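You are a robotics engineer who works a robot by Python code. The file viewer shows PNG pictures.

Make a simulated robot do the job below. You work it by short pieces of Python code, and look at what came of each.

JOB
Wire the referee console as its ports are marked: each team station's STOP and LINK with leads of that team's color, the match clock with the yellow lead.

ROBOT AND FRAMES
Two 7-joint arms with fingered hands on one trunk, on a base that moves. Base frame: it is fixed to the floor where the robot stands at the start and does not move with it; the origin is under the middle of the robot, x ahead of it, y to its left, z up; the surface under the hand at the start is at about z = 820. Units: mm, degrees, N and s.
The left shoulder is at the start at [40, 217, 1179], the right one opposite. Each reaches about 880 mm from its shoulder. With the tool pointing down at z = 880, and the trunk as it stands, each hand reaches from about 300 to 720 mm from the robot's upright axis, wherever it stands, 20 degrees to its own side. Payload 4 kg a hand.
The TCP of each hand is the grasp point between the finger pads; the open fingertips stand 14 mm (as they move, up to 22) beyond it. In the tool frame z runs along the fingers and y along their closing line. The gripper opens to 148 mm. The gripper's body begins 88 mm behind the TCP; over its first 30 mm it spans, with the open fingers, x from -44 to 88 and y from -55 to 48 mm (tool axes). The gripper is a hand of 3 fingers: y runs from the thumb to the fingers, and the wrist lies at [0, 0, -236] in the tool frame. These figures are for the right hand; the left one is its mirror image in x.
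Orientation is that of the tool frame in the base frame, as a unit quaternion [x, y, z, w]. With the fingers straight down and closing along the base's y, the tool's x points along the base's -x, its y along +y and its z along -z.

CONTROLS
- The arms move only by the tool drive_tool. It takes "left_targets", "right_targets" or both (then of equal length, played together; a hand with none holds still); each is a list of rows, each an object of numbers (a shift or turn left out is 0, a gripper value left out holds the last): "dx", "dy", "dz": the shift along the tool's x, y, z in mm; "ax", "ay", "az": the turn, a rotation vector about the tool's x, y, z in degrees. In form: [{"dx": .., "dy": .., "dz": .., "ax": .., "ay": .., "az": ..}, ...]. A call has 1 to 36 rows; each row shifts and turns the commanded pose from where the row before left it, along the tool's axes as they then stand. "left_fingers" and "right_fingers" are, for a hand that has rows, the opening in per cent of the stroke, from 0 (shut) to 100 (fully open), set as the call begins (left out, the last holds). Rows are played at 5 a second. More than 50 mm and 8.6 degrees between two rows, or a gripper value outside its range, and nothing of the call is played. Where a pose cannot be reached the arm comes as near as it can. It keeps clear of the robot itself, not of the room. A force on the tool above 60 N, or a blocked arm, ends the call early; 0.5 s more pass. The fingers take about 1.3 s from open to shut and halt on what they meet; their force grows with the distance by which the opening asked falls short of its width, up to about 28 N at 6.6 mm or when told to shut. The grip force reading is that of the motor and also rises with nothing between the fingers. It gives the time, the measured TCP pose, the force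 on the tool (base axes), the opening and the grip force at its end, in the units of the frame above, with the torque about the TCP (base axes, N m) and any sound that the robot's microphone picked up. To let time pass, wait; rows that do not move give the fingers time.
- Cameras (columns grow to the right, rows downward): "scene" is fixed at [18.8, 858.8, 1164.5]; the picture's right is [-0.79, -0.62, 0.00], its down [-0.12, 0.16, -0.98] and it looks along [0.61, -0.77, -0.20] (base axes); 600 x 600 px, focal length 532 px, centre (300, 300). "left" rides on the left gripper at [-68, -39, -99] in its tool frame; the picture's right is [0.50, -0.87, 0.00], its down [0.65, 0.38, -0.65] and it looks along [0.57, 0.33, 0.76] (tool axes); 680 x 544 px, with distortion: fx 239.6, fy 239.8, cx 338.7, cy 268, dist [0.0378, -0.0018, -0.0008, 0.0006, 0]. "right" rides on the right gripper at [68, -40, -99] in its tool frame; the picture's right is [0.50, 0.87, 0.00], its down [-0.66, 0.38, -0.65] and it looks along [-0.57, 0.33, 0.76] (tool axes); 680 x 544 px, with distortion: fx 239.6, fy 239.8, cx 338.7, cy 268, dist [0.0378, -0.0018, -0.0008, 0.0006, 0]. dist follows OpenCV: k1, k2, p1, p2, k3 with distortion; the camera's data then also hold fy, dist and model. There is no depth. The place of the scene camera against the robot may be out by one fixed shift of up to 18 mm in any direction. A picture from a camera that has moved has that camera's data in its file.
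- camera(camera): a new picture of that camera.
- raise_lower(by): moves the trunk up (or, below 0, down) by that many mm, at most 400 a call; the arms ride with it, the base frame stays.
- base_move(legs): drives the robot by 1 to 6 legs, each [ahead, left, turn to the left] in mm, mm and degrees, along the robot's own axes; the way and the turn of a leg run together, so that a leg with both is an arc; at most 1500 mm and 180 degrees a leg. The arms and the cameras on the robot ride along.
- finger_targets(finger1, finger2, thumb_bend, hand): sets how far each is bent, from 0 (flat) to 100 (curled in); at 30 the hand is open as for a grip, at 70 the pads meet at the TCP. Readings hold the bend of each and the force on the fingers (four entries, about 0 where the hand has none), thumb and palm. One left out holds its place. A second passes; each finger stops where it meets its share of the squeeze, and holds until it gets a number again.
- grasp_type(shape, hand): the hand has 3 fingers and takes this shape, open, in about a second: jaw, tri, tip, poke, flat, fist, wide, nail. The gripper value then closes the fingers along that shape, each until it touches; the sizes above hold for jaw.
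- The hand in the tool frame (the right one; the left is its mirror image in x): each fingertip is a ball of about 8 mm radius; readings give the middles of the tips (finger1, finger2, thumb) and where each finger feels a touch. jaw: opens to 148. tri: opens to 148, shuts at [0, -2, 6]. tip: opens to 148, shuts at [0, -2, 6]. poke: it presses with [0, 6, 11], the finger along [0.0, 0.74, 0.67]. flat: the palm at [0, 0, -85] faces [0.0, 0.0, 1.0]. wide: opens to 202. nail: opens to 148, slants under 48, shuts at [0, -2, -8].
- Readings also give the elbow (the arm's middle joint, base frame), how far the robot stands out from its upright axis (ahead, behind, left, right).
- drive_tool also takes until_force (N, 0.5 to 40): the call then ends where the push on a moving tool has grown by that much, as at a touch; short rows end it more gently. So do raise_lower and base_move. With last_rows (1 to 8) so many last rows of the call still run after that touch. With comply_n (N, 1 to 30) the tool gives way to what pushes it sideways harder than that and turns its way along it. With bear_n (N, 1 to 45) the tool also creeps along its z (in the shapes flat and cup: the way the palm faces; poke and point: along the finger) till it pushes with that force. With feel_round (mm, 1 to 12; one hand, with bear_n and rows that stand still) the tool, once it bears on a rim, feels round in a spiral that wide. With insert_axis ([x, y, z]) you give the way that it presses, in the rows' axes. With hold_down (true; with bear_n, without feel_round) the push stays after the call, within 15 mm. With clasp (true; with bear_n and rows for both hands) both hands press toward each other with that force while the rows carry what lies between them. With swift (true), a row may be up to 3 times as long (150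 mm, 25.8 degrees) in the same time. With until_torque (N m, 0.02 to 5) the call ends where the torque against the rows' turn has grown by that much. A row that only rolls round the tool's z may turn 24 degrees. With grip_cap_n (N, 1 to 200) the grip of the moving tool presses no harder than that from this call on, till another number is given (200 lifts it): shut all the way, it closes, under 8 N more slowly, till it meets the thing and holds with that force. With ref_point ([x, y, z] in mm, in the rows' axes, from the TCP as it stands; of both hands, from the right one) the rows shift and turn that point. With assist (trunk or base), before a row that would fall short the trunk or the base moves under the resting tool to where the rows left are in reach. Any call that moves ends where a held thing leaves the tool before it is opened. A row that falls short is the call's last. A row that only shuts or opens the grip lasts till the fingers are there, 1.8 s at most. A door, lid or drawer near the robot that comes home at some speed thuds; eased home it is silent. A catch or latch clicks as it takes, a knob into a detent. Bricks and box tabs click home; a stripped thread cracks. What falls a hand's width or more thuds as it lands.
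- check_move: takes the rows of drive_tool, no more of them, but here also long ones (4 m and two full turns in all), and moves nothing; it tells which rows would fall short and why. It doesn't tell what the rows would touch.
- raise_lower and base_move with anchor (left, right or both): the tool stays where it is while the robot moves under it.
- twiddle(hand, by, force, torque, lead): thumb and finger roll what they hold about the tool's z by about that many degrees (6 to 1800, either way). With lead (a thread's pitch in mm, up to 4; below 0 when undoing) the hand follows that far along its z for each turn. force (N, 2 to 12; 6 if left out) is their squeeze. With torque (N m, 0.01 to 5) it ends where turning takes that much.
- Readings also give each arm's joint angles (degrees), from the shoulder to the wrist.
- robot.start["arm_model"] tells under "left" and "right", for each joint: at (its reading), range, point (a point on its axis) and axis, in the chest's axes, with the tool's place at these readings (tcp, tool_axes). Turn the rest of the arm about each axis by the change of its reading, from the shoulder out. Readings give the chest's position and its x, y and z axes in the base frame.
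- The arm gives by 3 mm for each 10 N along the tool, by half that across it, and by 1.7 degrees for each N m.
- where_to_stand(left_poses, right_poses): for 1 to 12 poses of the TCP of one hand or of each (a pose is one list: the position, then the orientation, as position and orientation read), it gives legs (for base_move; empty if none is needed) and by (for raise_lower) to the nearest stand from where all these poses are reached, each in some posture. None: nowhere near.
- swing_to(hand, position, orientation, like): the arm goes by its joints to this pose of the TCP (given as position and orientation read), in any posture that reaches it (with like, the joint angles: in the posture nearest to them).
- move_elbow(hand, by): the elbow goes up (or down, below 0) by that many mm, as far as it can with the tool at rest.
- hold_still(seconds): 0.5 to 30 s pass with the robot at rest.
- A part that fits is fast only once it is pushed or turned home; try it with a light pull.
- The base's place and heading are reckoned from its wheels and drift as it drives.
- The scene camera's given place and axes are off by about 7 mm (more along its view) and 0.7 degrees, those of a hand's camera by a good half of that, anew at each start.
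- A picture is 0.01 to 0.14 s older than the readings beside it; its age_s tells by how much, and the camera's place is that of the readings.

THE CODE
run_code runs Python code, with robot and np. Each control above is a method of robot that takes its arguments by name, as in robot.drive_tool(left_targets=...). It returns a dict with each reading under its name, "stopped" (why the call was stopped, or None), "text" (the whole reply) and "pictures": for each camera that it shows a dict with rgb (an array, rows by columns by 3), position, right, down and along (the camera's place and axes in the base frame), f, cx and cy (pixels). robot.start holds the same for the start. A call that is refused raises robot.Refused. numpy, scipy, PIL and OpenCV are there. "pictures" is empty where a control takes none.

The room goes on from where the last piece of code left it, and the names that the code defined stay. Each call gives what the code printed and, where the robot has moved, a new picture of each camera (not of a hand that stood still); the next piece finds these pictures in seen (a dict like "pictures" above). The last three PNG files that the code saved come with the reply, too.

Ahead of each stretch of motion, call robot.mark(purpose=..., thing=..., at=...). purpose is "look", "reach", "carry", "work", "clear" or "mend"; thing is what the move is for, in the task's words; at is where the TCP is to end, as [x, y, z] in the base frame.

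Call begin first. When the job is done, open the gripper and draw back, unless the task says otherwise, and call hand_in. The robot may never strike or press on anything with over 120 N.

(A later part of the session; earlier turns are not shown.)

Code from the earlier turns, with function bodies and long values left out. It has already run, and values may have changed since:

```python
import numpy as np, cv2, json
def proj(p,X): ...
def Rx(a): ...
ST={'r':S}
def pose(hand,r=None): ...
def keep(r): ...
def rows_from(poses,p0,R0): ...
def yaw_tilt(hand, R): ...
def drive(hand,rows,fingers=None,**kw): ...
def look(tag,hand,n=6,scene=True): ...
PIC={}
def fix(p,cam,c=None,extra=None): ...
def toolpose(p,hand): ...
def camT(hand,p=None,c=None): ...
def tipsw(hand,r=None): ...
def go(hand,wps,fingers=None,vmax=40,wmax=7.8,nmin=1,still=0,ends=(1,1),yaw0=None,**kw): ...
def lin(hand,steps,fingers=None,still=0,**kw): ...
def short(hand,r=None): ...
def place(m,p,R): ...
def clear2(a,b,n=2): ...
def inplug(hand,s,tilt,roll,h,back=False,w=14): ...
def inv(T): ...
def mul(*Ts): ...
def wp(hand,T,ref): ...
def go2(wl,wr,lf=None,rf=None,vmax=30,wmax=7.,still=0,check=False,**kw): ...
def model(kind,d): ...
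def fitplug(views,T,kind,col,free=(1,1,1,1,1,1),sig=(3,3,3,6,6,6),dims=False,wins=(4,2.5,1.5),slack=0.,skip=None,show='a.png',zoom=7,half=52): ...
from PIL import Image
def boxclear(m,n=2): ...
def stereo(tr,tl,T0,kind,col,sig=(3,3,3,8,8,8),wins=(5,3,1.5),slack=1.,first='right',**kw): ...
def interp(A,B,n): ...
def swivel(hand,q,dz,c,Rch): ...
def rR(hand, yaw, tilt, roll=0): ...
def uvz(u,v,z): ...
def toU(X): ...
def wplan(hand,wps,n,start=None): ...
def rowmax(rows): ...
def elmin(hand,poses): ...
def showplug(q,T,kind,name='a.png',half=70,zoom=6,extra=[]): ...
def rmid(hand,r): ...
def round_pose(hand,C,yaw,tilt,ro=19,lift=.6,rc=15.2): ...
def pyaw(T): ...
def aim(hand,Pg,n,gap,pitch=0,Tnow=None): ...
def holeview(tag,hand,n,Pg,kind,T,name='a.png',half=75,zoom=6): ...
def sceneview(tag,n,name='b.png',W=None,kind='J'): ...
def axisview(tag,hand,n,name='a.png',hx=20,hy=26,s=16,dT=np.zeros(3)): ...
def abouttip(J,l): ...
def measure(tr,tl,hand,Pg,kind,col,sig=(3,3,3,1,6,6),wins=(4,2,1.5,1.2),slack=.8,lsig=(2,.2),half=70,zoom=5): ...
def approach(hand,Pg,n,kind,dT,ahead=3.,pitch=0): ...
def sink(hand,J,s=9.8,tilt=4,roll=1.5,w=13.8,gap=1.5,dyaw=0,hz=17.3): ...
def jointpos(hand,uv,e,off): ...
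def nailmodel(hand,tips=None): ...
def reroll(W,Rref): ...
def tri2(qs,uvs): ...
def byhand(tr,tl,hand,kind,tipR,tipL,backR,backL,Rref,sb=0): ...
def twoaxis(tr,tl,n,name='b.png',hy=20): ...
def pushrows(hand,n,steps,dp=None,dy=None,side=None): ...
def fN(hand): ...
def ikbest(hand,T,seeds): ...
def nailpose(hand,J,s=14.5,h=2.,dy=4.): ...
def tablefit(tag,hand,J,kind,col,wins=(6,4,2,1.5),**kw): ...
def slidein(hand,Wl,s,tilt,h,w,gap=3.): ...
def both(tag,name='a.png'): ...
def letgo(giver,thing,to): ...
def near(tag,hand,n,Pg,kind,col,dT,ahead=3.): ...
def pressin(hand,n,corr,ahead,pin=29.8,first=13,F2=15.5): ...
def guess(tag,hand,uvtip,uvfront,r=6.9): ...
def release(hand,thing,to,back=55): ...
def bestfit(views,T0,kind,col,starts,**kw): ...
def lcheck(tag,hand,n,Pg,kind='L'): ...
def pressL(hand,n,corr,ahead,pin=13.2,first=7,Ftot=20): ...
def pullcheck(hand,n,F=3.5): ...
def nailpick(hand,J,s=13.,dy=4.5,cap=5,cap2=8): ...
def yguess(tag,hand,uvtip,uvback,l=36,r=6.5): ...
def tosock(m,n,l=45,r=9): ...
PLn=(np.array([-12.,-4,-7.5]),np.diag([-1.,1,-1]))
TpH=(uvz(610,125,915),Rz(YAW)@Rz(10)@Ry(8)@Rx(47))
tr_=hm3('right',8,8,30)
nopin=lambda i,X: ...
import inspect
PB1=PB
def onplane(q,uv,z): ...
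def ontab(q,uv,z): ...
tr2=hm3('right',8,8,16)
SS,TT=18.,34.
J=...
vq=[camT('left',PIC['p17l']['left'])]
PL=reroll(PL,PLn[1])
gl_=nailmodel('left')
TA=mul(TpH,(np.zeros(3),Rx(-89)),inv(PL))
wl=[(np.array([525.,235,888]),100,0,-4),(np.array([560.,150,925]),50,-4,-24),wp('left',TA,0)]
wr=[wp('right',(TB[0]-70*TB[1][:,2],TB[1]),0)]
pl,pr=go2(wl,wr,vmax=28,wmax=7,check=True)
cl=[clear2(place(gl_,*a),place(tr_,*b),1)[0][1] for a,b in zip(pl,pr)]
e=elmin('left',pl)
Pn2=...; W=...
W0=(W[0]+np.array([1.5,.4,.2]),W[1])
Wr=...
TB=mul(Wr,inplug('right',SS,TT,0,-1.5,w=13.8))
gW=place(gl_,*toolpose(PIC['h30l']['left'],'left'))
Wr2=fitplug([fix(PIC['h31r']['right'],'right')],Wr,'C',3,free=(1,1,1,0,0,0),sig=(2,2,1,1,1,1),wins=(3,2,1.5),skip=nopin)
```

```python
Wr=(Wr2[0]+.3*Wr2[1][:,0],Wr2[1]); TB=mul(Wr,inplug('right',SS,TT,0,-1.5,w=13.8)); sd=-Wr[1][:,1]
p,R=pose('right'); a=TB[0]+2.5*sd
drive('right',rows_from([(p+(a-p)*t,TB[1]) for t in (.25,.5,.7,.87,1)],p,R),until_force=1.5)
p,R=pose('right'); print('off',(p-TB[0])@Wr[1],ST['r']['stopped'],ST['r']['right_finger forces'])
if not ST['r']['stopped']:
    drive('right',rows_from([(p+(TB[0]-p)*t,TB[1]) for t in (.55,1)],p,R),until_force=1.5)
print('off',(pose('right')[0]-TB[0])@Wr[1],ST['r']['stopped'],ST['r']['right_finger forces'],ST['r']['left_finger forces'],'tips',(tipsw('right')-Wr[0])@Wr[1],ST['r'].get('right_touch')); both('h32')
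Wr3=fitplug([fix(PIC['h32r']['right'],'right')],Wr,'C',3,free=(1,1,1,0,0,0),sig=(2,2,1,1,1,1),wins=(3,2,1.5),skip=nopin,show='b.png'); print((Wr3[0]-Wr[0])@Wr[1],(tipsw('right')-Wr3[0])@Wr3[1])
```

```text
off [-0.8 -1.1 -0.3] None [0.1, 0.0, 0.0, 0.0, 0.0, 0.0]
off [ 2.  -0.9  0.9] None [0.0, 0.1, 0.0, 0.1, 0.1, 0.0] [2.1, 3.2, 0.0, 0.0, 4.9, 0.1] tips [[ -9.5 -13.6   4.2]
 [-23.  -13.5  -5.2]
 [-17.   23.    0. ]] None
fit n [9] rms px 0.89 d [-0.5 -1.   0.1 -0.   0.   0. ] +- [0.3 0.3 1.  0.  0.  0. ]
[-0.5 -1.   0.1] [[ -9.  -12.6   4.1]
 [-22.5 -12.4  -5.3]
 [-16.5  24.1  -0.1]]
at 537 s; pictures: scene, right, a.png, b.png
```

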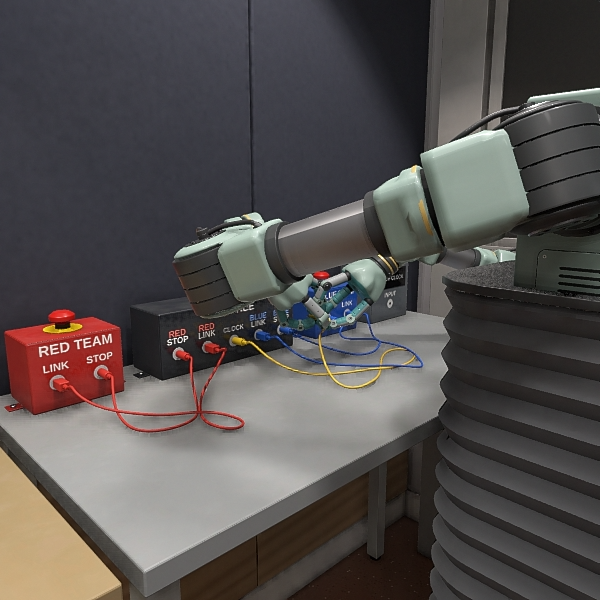

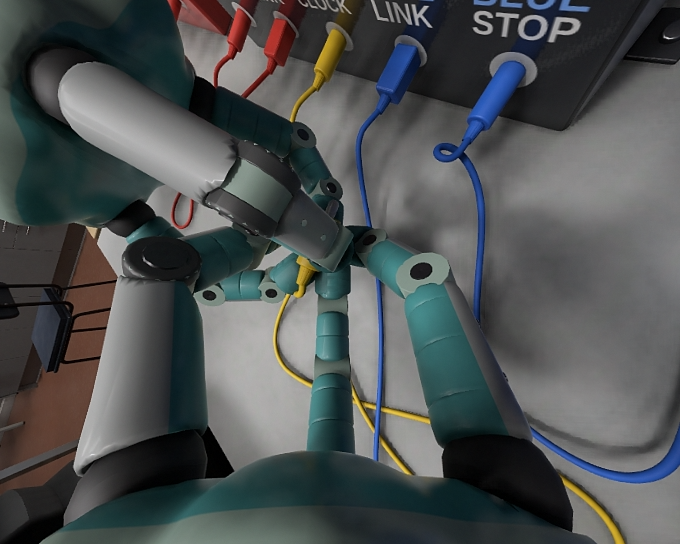

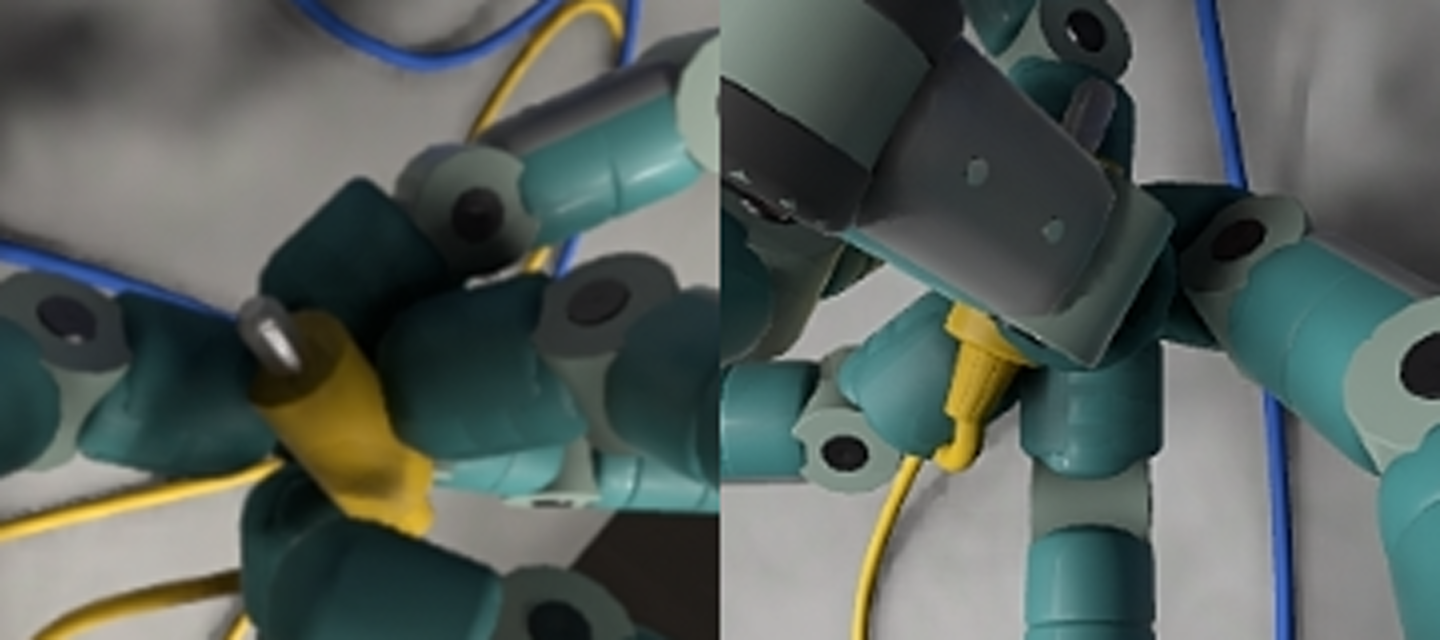

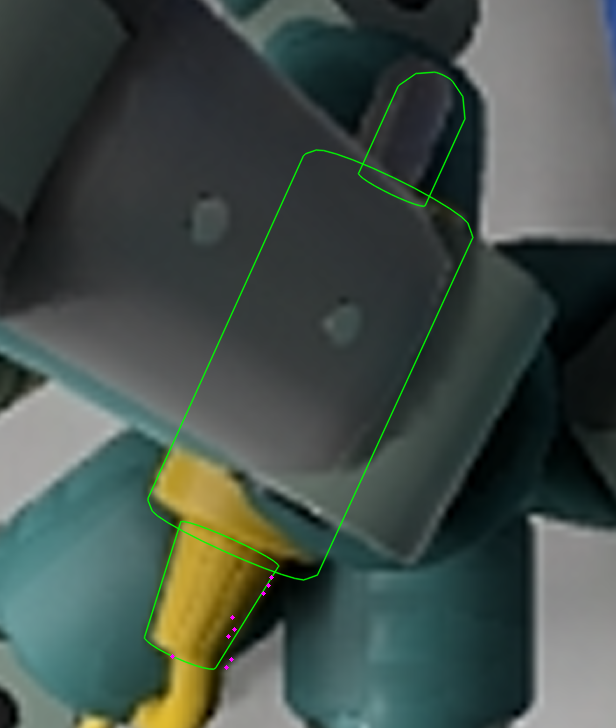

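```python
Wa=(Wr[0]+Wr[1]@np.array([.3,-.3,0]),Wr[1]); d=Wr[1]@np.array([-1.6,1.0,-.6])
lin('right',[.55*d,.45*d],until_force=1.5,still=1); tp=(tipsw('right')-Wa[0])@Wa[1]; print(ST['r']['right_finger forces'],ST['r']['left_finger forces'],tp,ST['r'].get('right_touch'))
if abs(tp[:2,1].mean()+12.5)<1.1 and 17.2<-tp[:2,0].mean()<19.5:
    keep(robot.finger_targets(thumb_bend=75,hand='right')); short('right'); print(ST['r']['left_finger forces'],(tipsw('right')-Wa[0])@Wa[1])
both('h33')
```

```text
[0.0, 0.0, 0.0, 0.0, 0.0, 0.0] [2.1, 3.3, 0.0, 0.0, 5.3, 0.0] [[-11.8 -11.7   1.5]
 [-25.5 -10.8  -6.7]
 [-19.5  25.8  -1.4]] [[6.6, 0.7, 3.6], None, None]
at 538 s; pictures: scene, a.png
```

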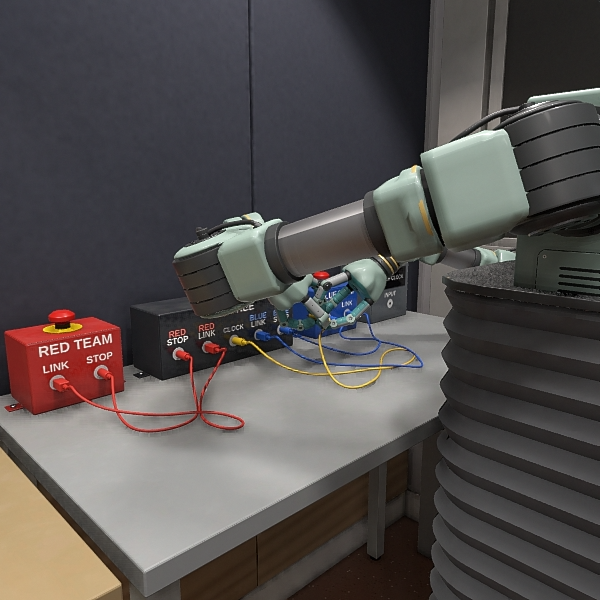

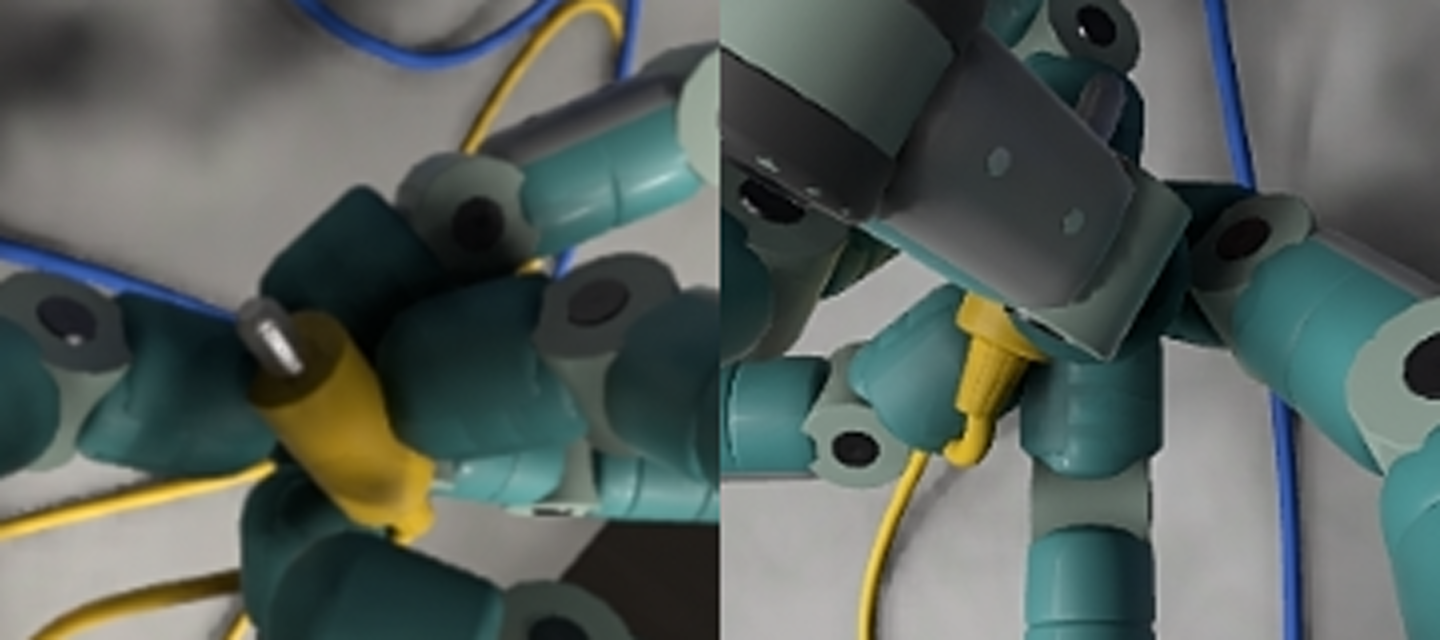

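```python
qr=fix(PIC['h33r']['right'],'right'); ql=fix(PIC['h33l']['left'],'left')
a=showplug(qr,Wa,'C','b.png',half=50,zoom=8)
# right fingertips as seen by the left camera, against the plug in the left's frame
Wl_=mul(toolpose(PIC['h33l']['left'],'left'),(PL[0]*.5+Pn2[0]*.5,Pn2[1])); Wl_=reroll(Wl_,TpH[1])
print('tips vs plug (left frame)',(tipsw('right')-Wl_[0])@Wl_[1]); print('tips vs plug (right frame)',(tipsw('right')-Wa[0])@Wa[1]); print((Wa[0]-Wl_[0])@Wa[1])
for t in('h32r','h33r'):
    r=PIC[t]['r']; print(r['right_position'],r['right_fingertips'])
print((pose('right')[0]-TB[0])@Wr[1])
```

```text
tips vs plug (left frame) [[ -9.4 -11.6   2.4]
 [-23.1 -10.7  -5.8]
 [-17.1  25.8  -0.5]]
tips vs plug (right frame) [[-11.8 -11.7   1.5]
 [-25.5 -10.8  -6.7]
 [-19.5  25.8  -1.4]]
[2.4 0.  0.9]
[607.1, 31.7, 914.4] [[8.1, 4.2, 5.9], [-8.3, 4.0, 6.3], [-0.2, -32.5, 5.2]]
[604.8, 34.3, 915.5] [[7.7, 5.0, 7.2], [-8.3, 4.0, 6.3], [-0.2, -32.5, 5.2]]
[-0.4  1.5 -0.5]
at 538 s; pictures: b.png
```

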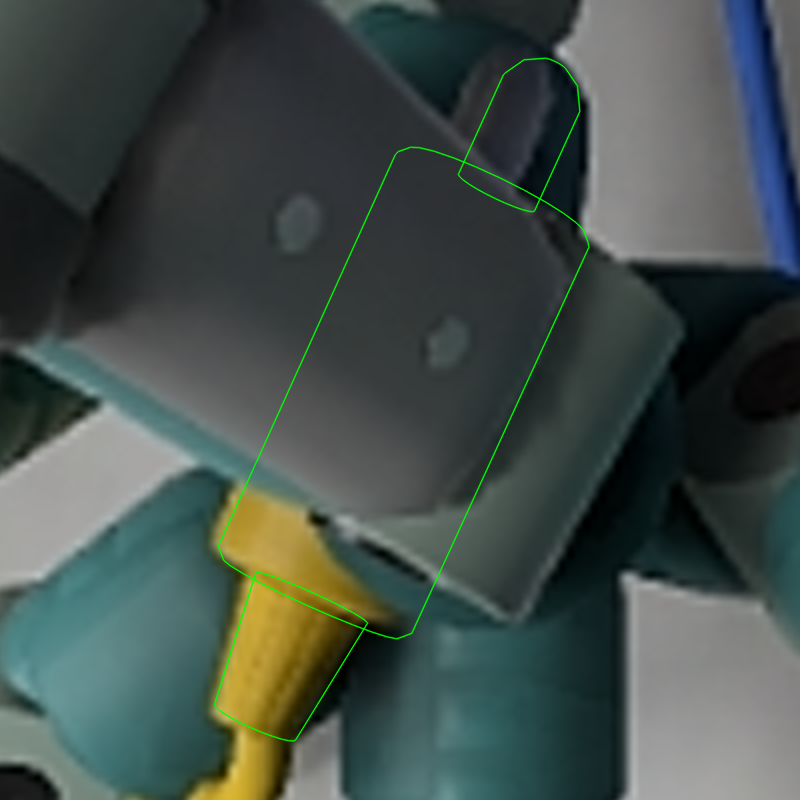

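```python
keep(robot.finger_targets(thumb_bend=75,hand='right')); short('right'); print(ST['r']['left_finger forces'],(tipsw('right')-Wa[0])@Wa[1])
both('h34')
```

```text
t 539.1 stop: None | p [604.1  35.2 914.3] ytr [-4.5 23.9 46.5] F [0.3, 0.6, 0.7] mean [0.42, 0.64, 0.93] T [-0.04, -0.04, 0.03]
   bend [68.0, 69.0, 69.0] ff [13.2, 8.6, 0.0, 0.0, 20.4, 0.0] grip 20.9 tips [[9.0, 7.1, 6.4], [-8.3, 4.0, 6.3], [-0.1, -15.4, 7.9]]
   + left_touch [[-11.5, 1.8, -8.5], [8.6, 3.1, -2.4], [0.3, -11.4, -6.8]]
   + right_touch [[7.9, 1.6, 6.8], [-6.9, -0.3, 4.5], [1.2, -10.3, 6.1]]
   + stops so far 1
[3.2, 5.2, 0.1, 0.0, 6.1, 0.0] [[-11.6 -14.    1.4]
 [-26.  -11.1  -8.2]
 [-18.5   8.4  -5. ]]
at 539 s; pictures: scene, right, a.png
```

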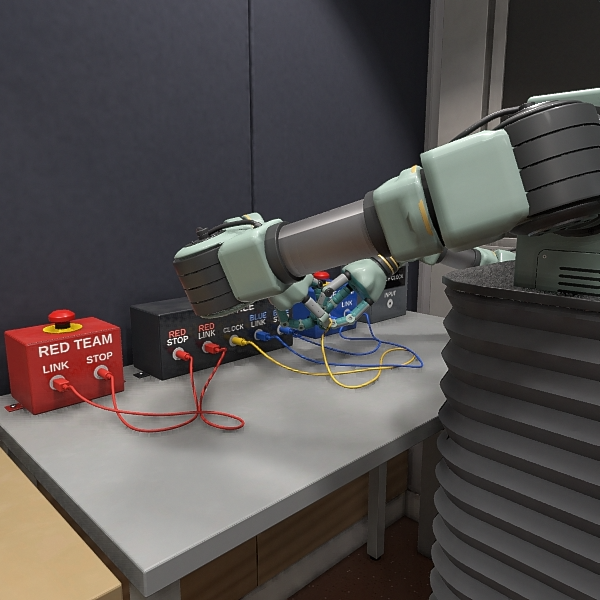

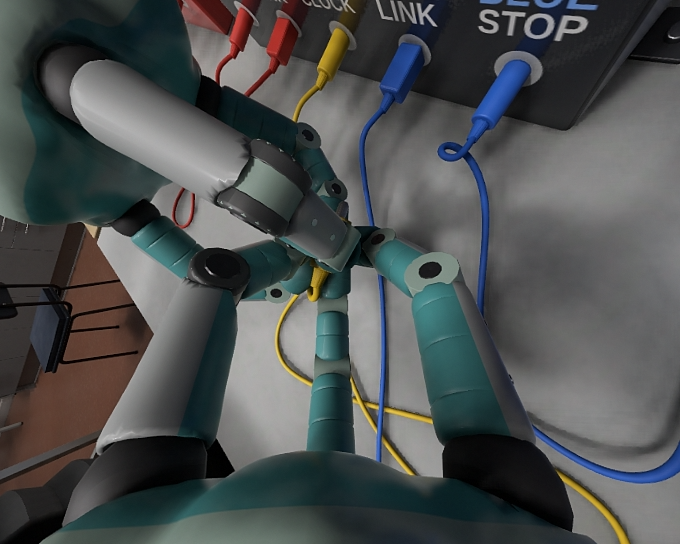

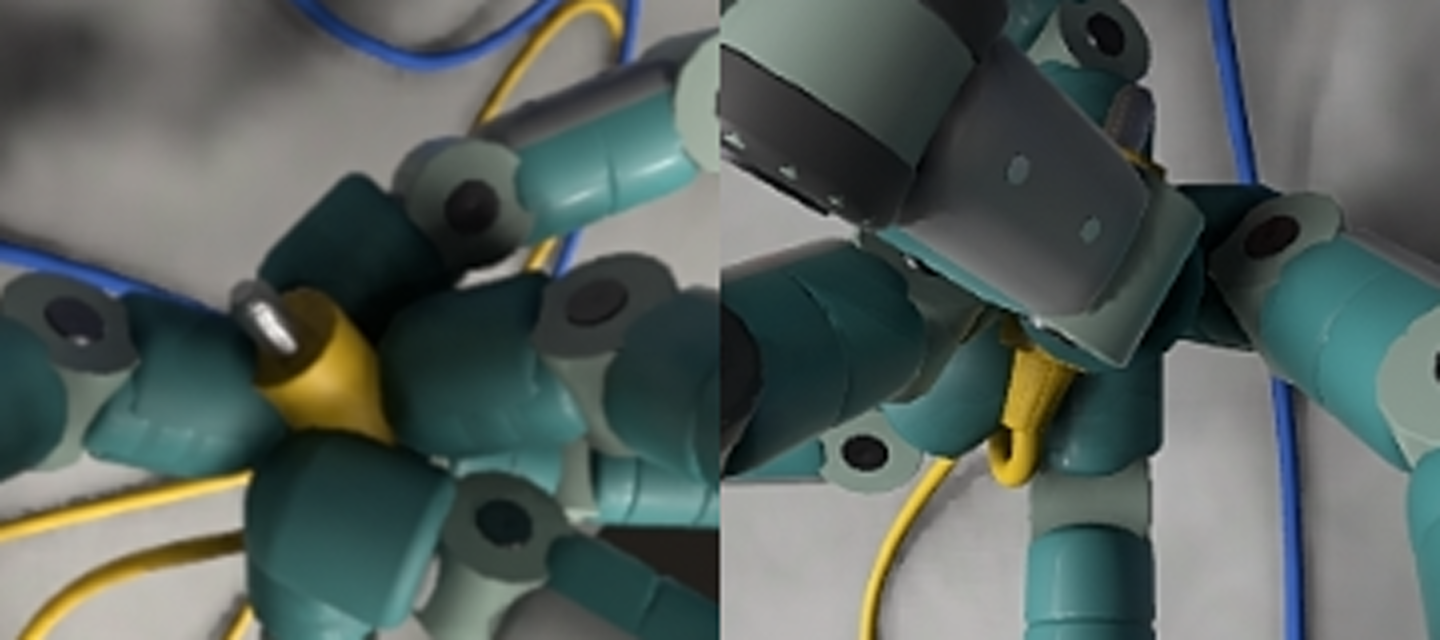

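```python
qr=fix(PIC['h34r']['right'],'right'); ql=fix(PIC['h34l']['left'],'left'); ql['position']=ql['position']+Wa[1]@np.array([2.4,0,.6])
Wb=(Wa[0]+Wa[1]@np.array([0,-2.5,-1.]),Wa[1])
Wb=bestfit([qr,ql],Wb,'C',3,[(0,y,z,a,b) for y,z,a,b in((0,0,0,0),(1,-1,4,2),(-1,-1,0,4),(0,1,0,-4),(-1,1,-4,0),(1,0,-3,-2),(0,-2,4,0))],free=(1,1,1,0,1,1),sig=(1.5,2,2,1,4,4),wins=(3,2),slack=.5)
Wb=fitplug([qr,ql],Wb,'C',3,free=(1,1,1,0,1,1),sig=(1.5,2,2,1,4,4),wins=(2,1.5),slack=.5)
Wb=reroll(Wb,TpH[1]); print((Wb[0]-Wa[0])@Wa[1],Wb[1][:,0]@Wa[1]*57.3); print('tips',(tipsw('right')-Wb[0])@Wb[1])
TR=pose('right'); print('touch',(TR[0]+np.array(ST['r']['right_touch'])@TR[1].T-Wb[0])@Wb[1])
r=PIC['h23r']['r']; print('first yellow: tips',(np.array(r['left_fingertips'])-PB1[0])@PB1[1],'touch',(np.array(r['left_touch'])-PB1[0])@PB1[1])
for k in('h22l','h22r'): 
    r=PIC[k]['r']; print(k,r['left_fingertips'],r['left_finger forces'])
```

```text
[(38, '0.56'), (43, '0.64'), (39, '0.61'), (42, '0.64'), (38, '0.9'), (29, '1.04'), (27, '1.13')]
fit n [22, 23] rms px 0.45 d [ 0.1  0.1  0.2 -0.   0.7 -0.3] +- [0.1 0.2 0.5 0.  0.7 0.5] shift [[-0.4  0.4  0.1]]
[ 1.8 -2.8  0.4] [57.   4.  -4.3]
tips [[-14.2 -10.2  -0.1]
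 [-27.7  -6.3 -10.8]
 [-19.   12.6  -6.9]]
touch [[-14.5  -4.7  -1.1]
 [-27.4  -2.   -8.5]
 [-19.4   7.5  -4.7]]
first yellow: tips [[-14.4  10.9   5.1]
 [-26.3  11.7  -4.5]
 [-19.7 -11.6  -2. ]] touch [[-15.6   5.7   2.8]
 [-27.    5.6  -0.9]
 [-19.2  -6.7  -0.3]]
h22l [[-7.0, 5.1, 6.5], [7.7, 4.0, 6.0], [0.4, -32.2, 5.8]] [1.2, 0.0, 0.0, 0.0, 0.0, 0.0]
h22r [[-7.0, 5.1, 6.5], [7.7, 4.0, 6.0], [0.4, -32.2, 5.8]] [1.2, 0.0, 0.0, 0.0, 0.0, 0.0]
at 539 s; pictures: a.png
```

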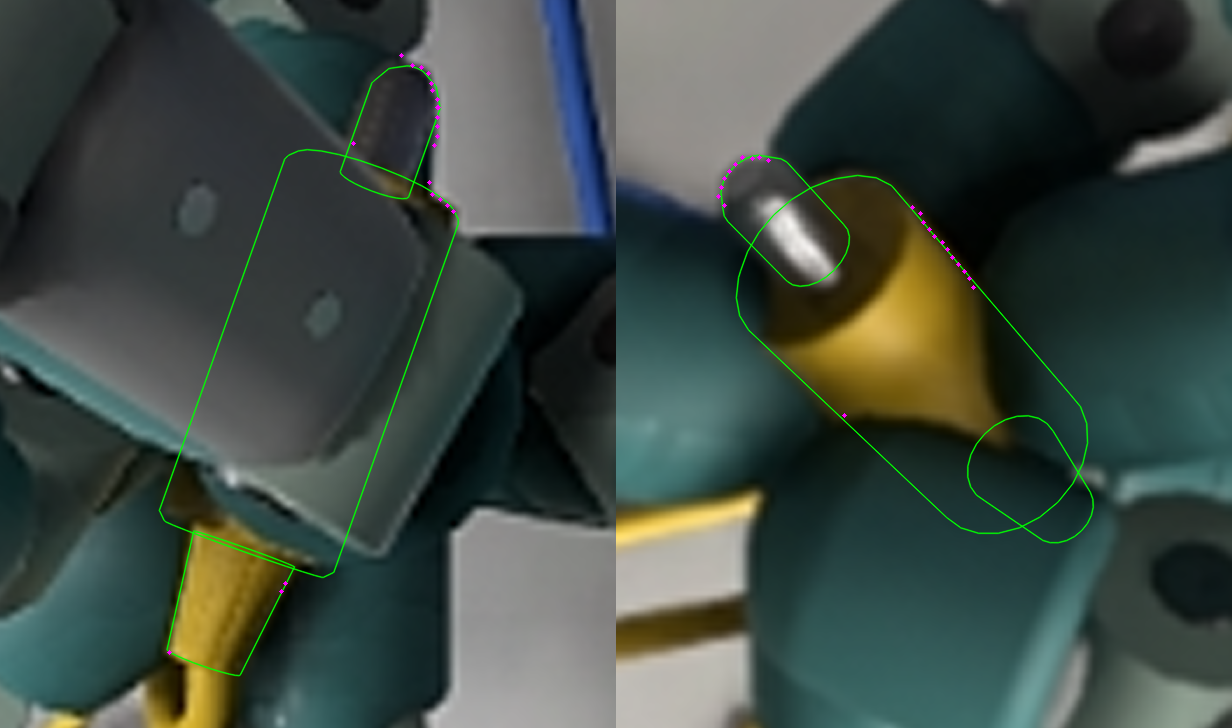

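```python
robot.mark(purpose='mend',thing='second plug of the yellow lead: set the pinch 3 mm higher',at=(pose('right')[0]+3.5*Wa[1][:,2]).round().tolist())
keep(robot.finger_targets(thumb_bend=62,hand='right')); short('right'); print(ST['r']['left_finger forces'],ST['r']['left_fingertips'])
both('h35','b.png')
qr=fix(PIC['h35r']['right'],'right'); ql=fix(PIC['h35l']['left'],'left'); ql['position']=ql['position']+Wa[1]@np.array([2.4,0,.6])
Wc=bestfit([qr,ql],Wb,'C',3,[(0,y,z,a,b) for y,z,a,b in((0,0,0,0),(1,-1,4,2),(1,-1,0,4),(2,0,0,-4),(2,0,-4,0),(1,0,-3,-2),(2.5,0,-4,-4))],free=(1,1,1,0,1,1),sig=(1.5,2,2,1,4,4),wins=(3,2),slack=.5)
Wc=fitplug([qr,ql],Wc,'C',3,free=(1,1,1,0,1,1),sig=(1.5,2,2,1,4,4),wins=(2,1.5),slack=.5)
Wc=reroll(Wc,TpH[1]); print((Wc[0]-Wa[0])@Wa[1],Wc[1][:,0]@Wa[1]*57.3); print('tips',(tipsw('right')-Wc[0])@Wc[1])
```

```text
t 540.1 stop: None | p [604.6  31.7 911.2] ytr [-5.4 23.2 46.1] F [2.4, -2.4, -0.3] mean [1.31, -1.84, 0.32] T [0.02, 0.01, -0.05]
   bend [70.0, 71.0, 54.0] ff [5.2, 2.0, 0.0, 0.0, 0.0, 0.1] grip 3.3 tips [[9.9, -0.3, 6.1], [-5.0, 1.2, 5.5], [0.5, -37.9, 6.5]]
   + left_touch [[-11.2, 2.3, -7.9], [10.4, 2.1, -3.9], [-0.3, -11.2, -7.9]]
   + right_touch [[7.3, -4.8, 5.9], [-2.3, -3.0, 2.9], None]
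   + stops so far 1
[5.6, 4.3, 0.0, 0.1, 8.3, 0.0] [[-10.3, 7.1, -10.3], [11.4, 8.5, -8.9], [-0.4, -16.3, -8.6]]
[(52, '0.6'), (50, '0.62'), (49, '0.71'), (49, '0.72'), (50, '0.75'), (48, '0.78'), (48, '0.88')]
fit n [13, 45] rms px 0.65 d [-0.4  1.3  0.5 -0.  -1.   2.9] +- [0.2 0.1 0.5 0.  0.3 0.5] shift [[ 2.4 -0.1 -0.1]]
[-0.8  2.4  1.9] [56.6  8.7  1.4]
tips [[-11.5 -12.2   1. ]
 [-24.5 -11.7  -6.5]
 [-13.3  26.1  -4.8]]
at 540 s; pictures: scene, right, b.png, a.png
```

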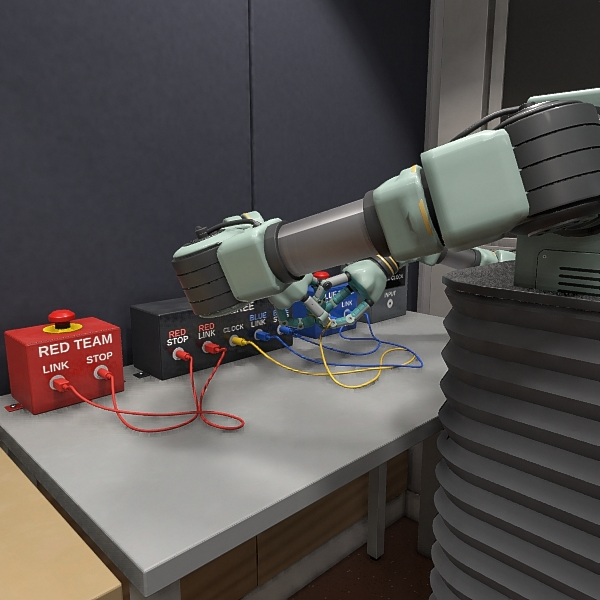

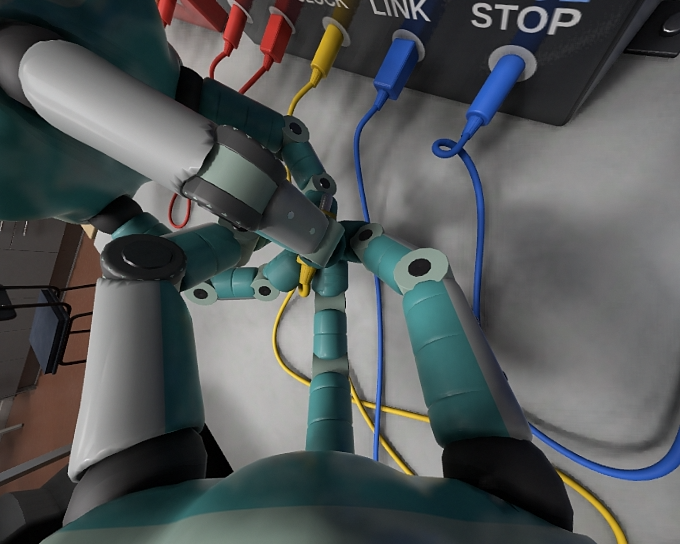

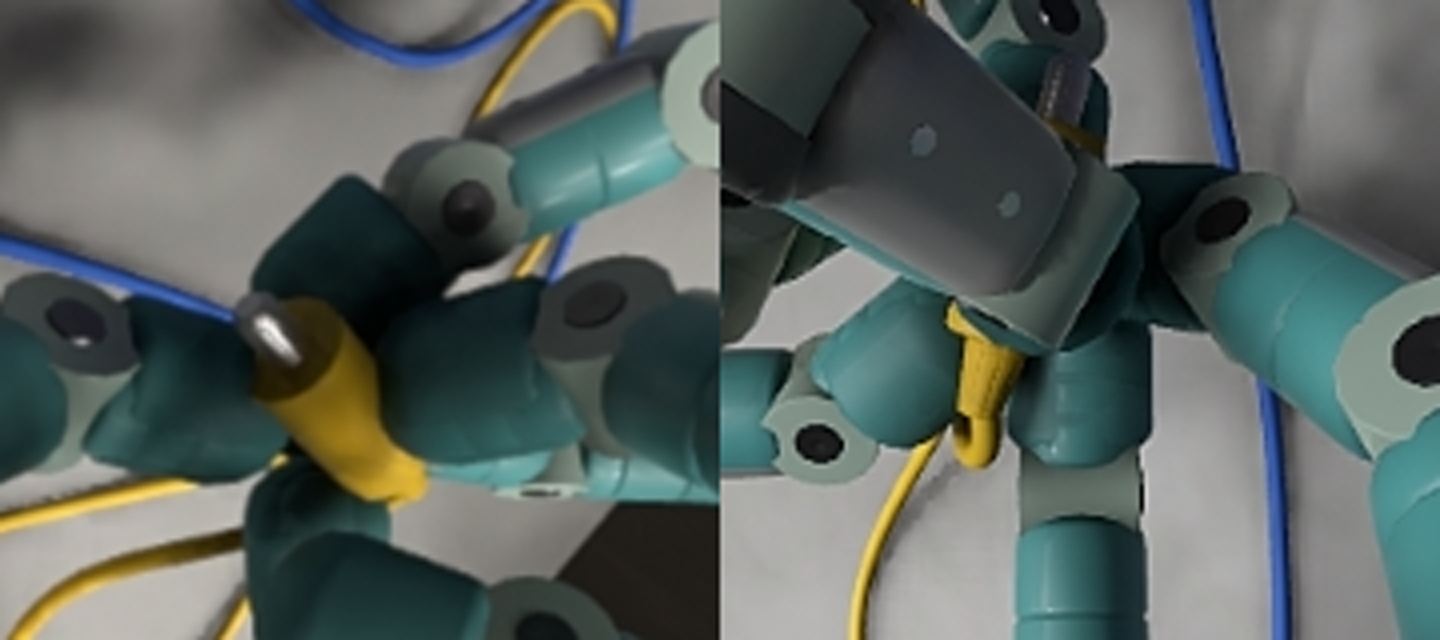

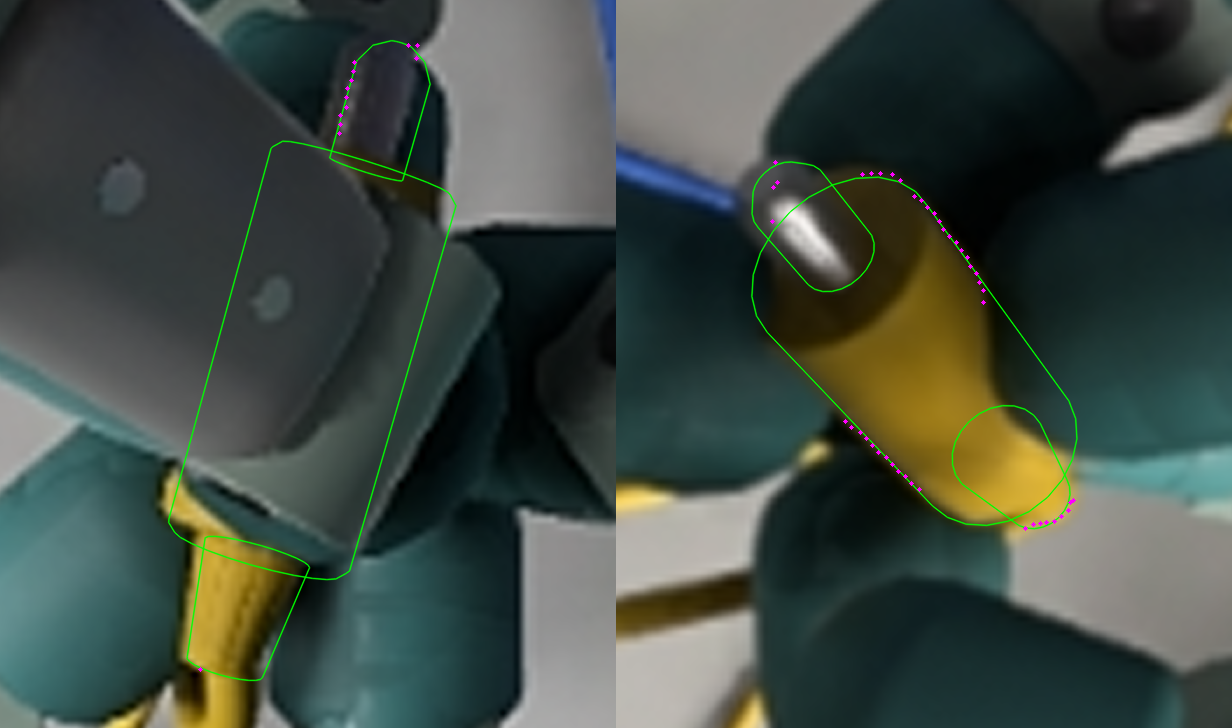

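```python
def big(rgb,box,z=12,g=.6):
    a=rgb[box[1]:box[3],box[0]:box[2]].astype(float)/255; a=(np.clip(a/np.percentile(a,98),0,1)**g*255).astype(np.uint8); im=cv2.resize(a,None,fx=z,fy=z,interpolation=cv2.INTER_CUBIC)
    for x in range(box[0]//10*10+10,box[2],10):
        for y in range(box[1]//10*10+10,box[3],10):
            c=(int((x-box[0])*z),int((y-box[1])*z)); cv2.circle(im,c,2,(255,0,0),-1)
            if y==box[1]//10*10+10: cv2.putText(im,str(x),(c[0]-14,14),0,.5,(255,0,0),1)
            if x==box[0]//10*10+10: cv2.putText(im,str(y),(2,c[1]+4),0,.5,(255,0,0),1)
    return im
Image.fromarray(np.hstack([big(PIC['h35r']['right']['rgb'],(285,185,355,305),9),big(PIC['h35l']['left']['rgb'],(300,205,390,325),9)])).save('a.png')
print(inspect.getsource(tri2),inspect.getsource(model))
for s in(9,0,-29,-39): print(s,proj(qr,Wc[0]+s*Wc[1][:,0]),proj(ql,Wc[0]+s*Wc[1][:,0]))
```

```text
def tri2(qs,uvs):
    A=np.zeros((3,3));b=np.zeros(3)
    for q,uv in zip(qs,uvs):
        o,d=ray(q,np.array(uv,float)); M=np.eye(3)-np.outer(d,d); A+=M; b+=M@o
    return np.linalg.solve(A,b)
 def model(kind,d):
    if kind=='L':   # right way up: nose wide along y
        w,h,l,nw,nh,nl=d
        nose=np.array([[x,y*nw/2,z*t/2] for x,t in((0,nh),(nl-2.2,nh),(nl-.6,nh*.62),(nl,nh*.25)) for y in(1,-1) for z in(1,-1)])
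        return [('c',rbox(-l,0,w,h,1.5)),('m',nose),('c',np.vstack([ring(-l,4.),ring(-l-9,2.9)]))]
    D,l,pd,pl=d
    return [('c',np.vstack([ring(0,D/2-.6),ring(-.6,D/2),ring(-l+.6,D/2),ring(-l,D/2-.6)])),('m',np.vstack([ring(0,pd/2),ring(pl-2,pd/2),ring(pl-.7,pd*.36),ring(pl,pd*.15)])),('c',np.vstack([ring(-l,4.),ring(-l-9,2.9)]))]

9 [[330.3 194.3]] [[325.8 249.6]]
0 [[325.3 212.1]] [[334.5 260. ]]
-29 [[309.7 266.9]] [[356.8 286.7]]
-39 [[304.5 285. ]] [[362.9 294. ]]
at 540 s; pictures: a.png
```

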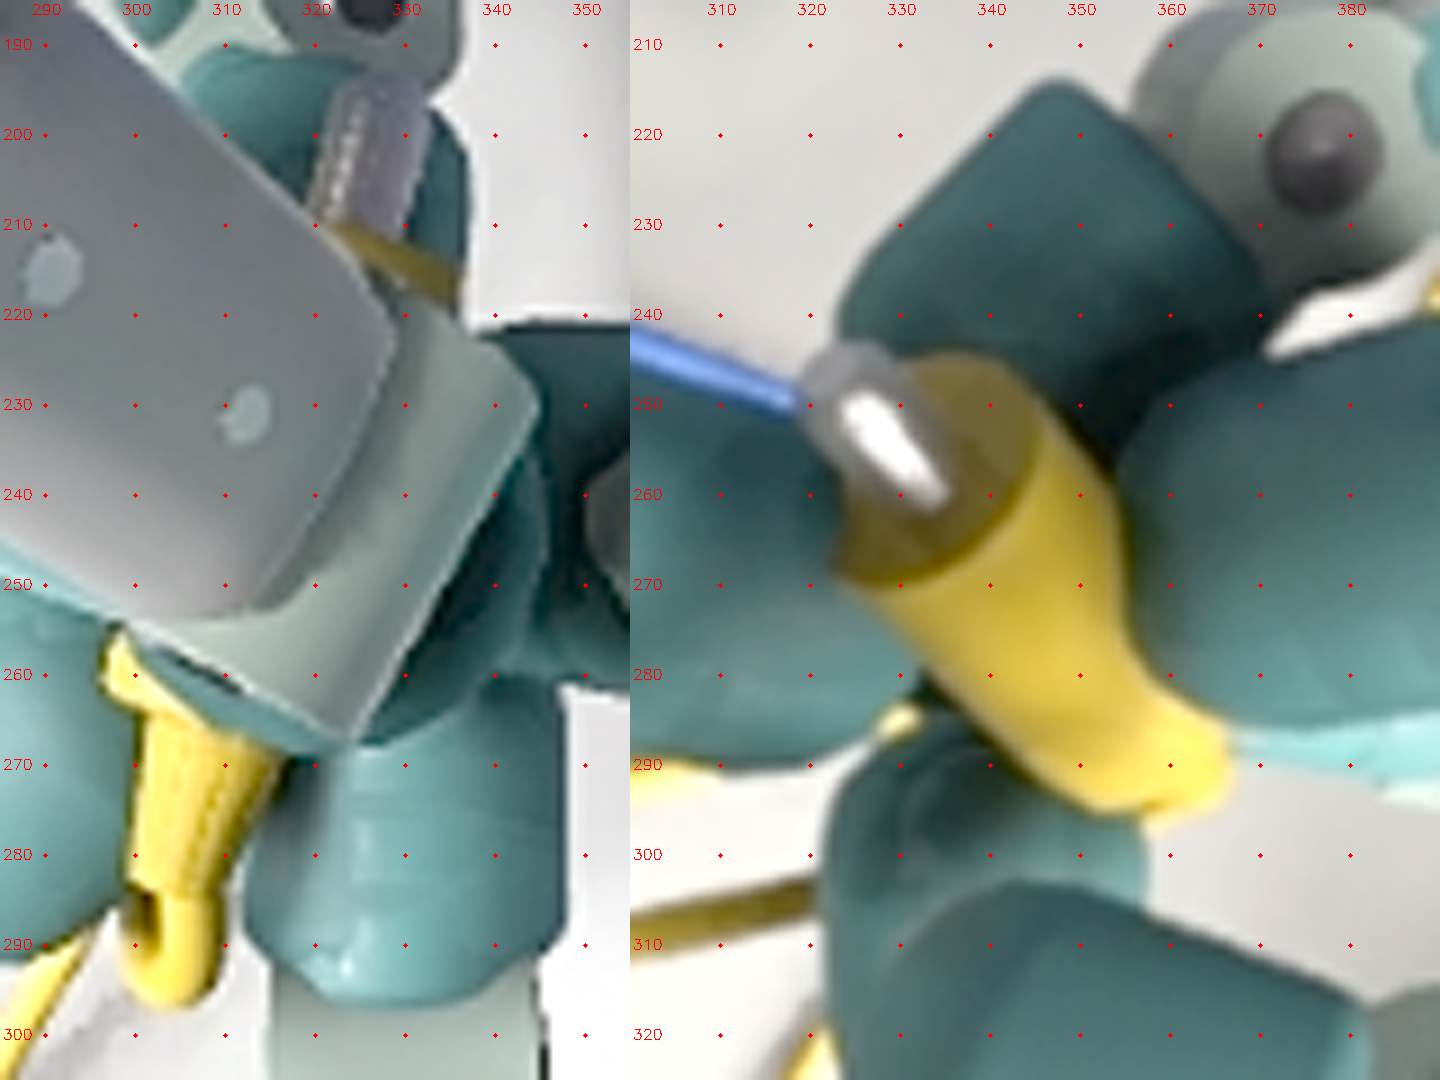

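```python
keep(robot.finger_targets(finger1=69,finger2=69,thumb_bend=60,hand='right')); short('right'); print(ST['r']['left_finger forces'])
d=Wa[1]@np.array([-.5,-2.,3.]); lin('right',[Wa[1]@np.array([-.2,-1.6,.8]),Wa[1]@np.array([-.3,-.4,2.2])],still=1); short('right'); print(ST['r']['left_finger forces'])
look('h36r','right',scene=False); look('h36l','left',scene=False)
Image.fromarray(np.hstack([big(PIC['h36r']['right']['rgb'],(285,185,355,305),9),big(PIC['h36l']['left']['rgb'],(300,205,390,325),9)])).save('b.png')
print((tipsw('right')-Wa[0])@Wa[1])
```

```text
t 541.5 stop: None | p [606.5  31.5 912.4] ytr [-5.1 23.5 46.2] F [1.4, -3.9, -1.1] mean [0.81, -3.21, -0.83] T [-0.02, 0.07, -0.05]
   bend [69.0, 70.0, 60.0] ff [6.6, 1.0, 0.1, 0.0, 0.0, 0.0] grip 3.4 tips [[9.5, -0.4, 6.8], [-8.3, 3.4, 6.9], [-0.2, -26.9, 5.4]]
   + left_touch [[-11.2, 1.8, -10.2], [8.9, 3.1, -5.9], [-1.3, -9.9, -7.7]]
   + right_touch [[8.2, -7.0, 6.9], [-7.5, -3.3, 3.0], None]
   + stops so far 1
[4.8, 4.7, 0.0, 0.0, 8.3, 0.1]
t 542.3 stop: None | p [605.2  31.4 913.6] ytr [-4.7 23.7 46.2] F [2.1, -2.7, 0.4] mean None T [-0.03, -0.03, 0.01]
   bend [70.0, 68.0, 60.0] ff [1.6, 2.0, 0.0, 0.0, 0.0, 0.1] grip 1.7 tips [[10.1, 2.3, 5.3], [-10.4, 2.8, 7.1], [-0.2, -26.9, 5.4]]
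   + left_touch [[-11.5, 2.3, -9.2], [8.8, 2.8, -3.6], [-1.1, -10.8, -7.8]]
   + right_touch [[7.7, -3.9, 5.2], [-7.2, -2.1, 5.2], None]
   + right joints allow a turn about the tool's z of [250.0, -230.0]
   + stops so far 1
[3.8, 5.2, 0.0, 0.0, 8.0, 0.1]
[[-10.3 -12.3   5.3]
 [-26.3 -12.9  -7.6]
 [-18.9  16.8  -0.7]]
at 542 s; pictures: scene, right, b.png
```

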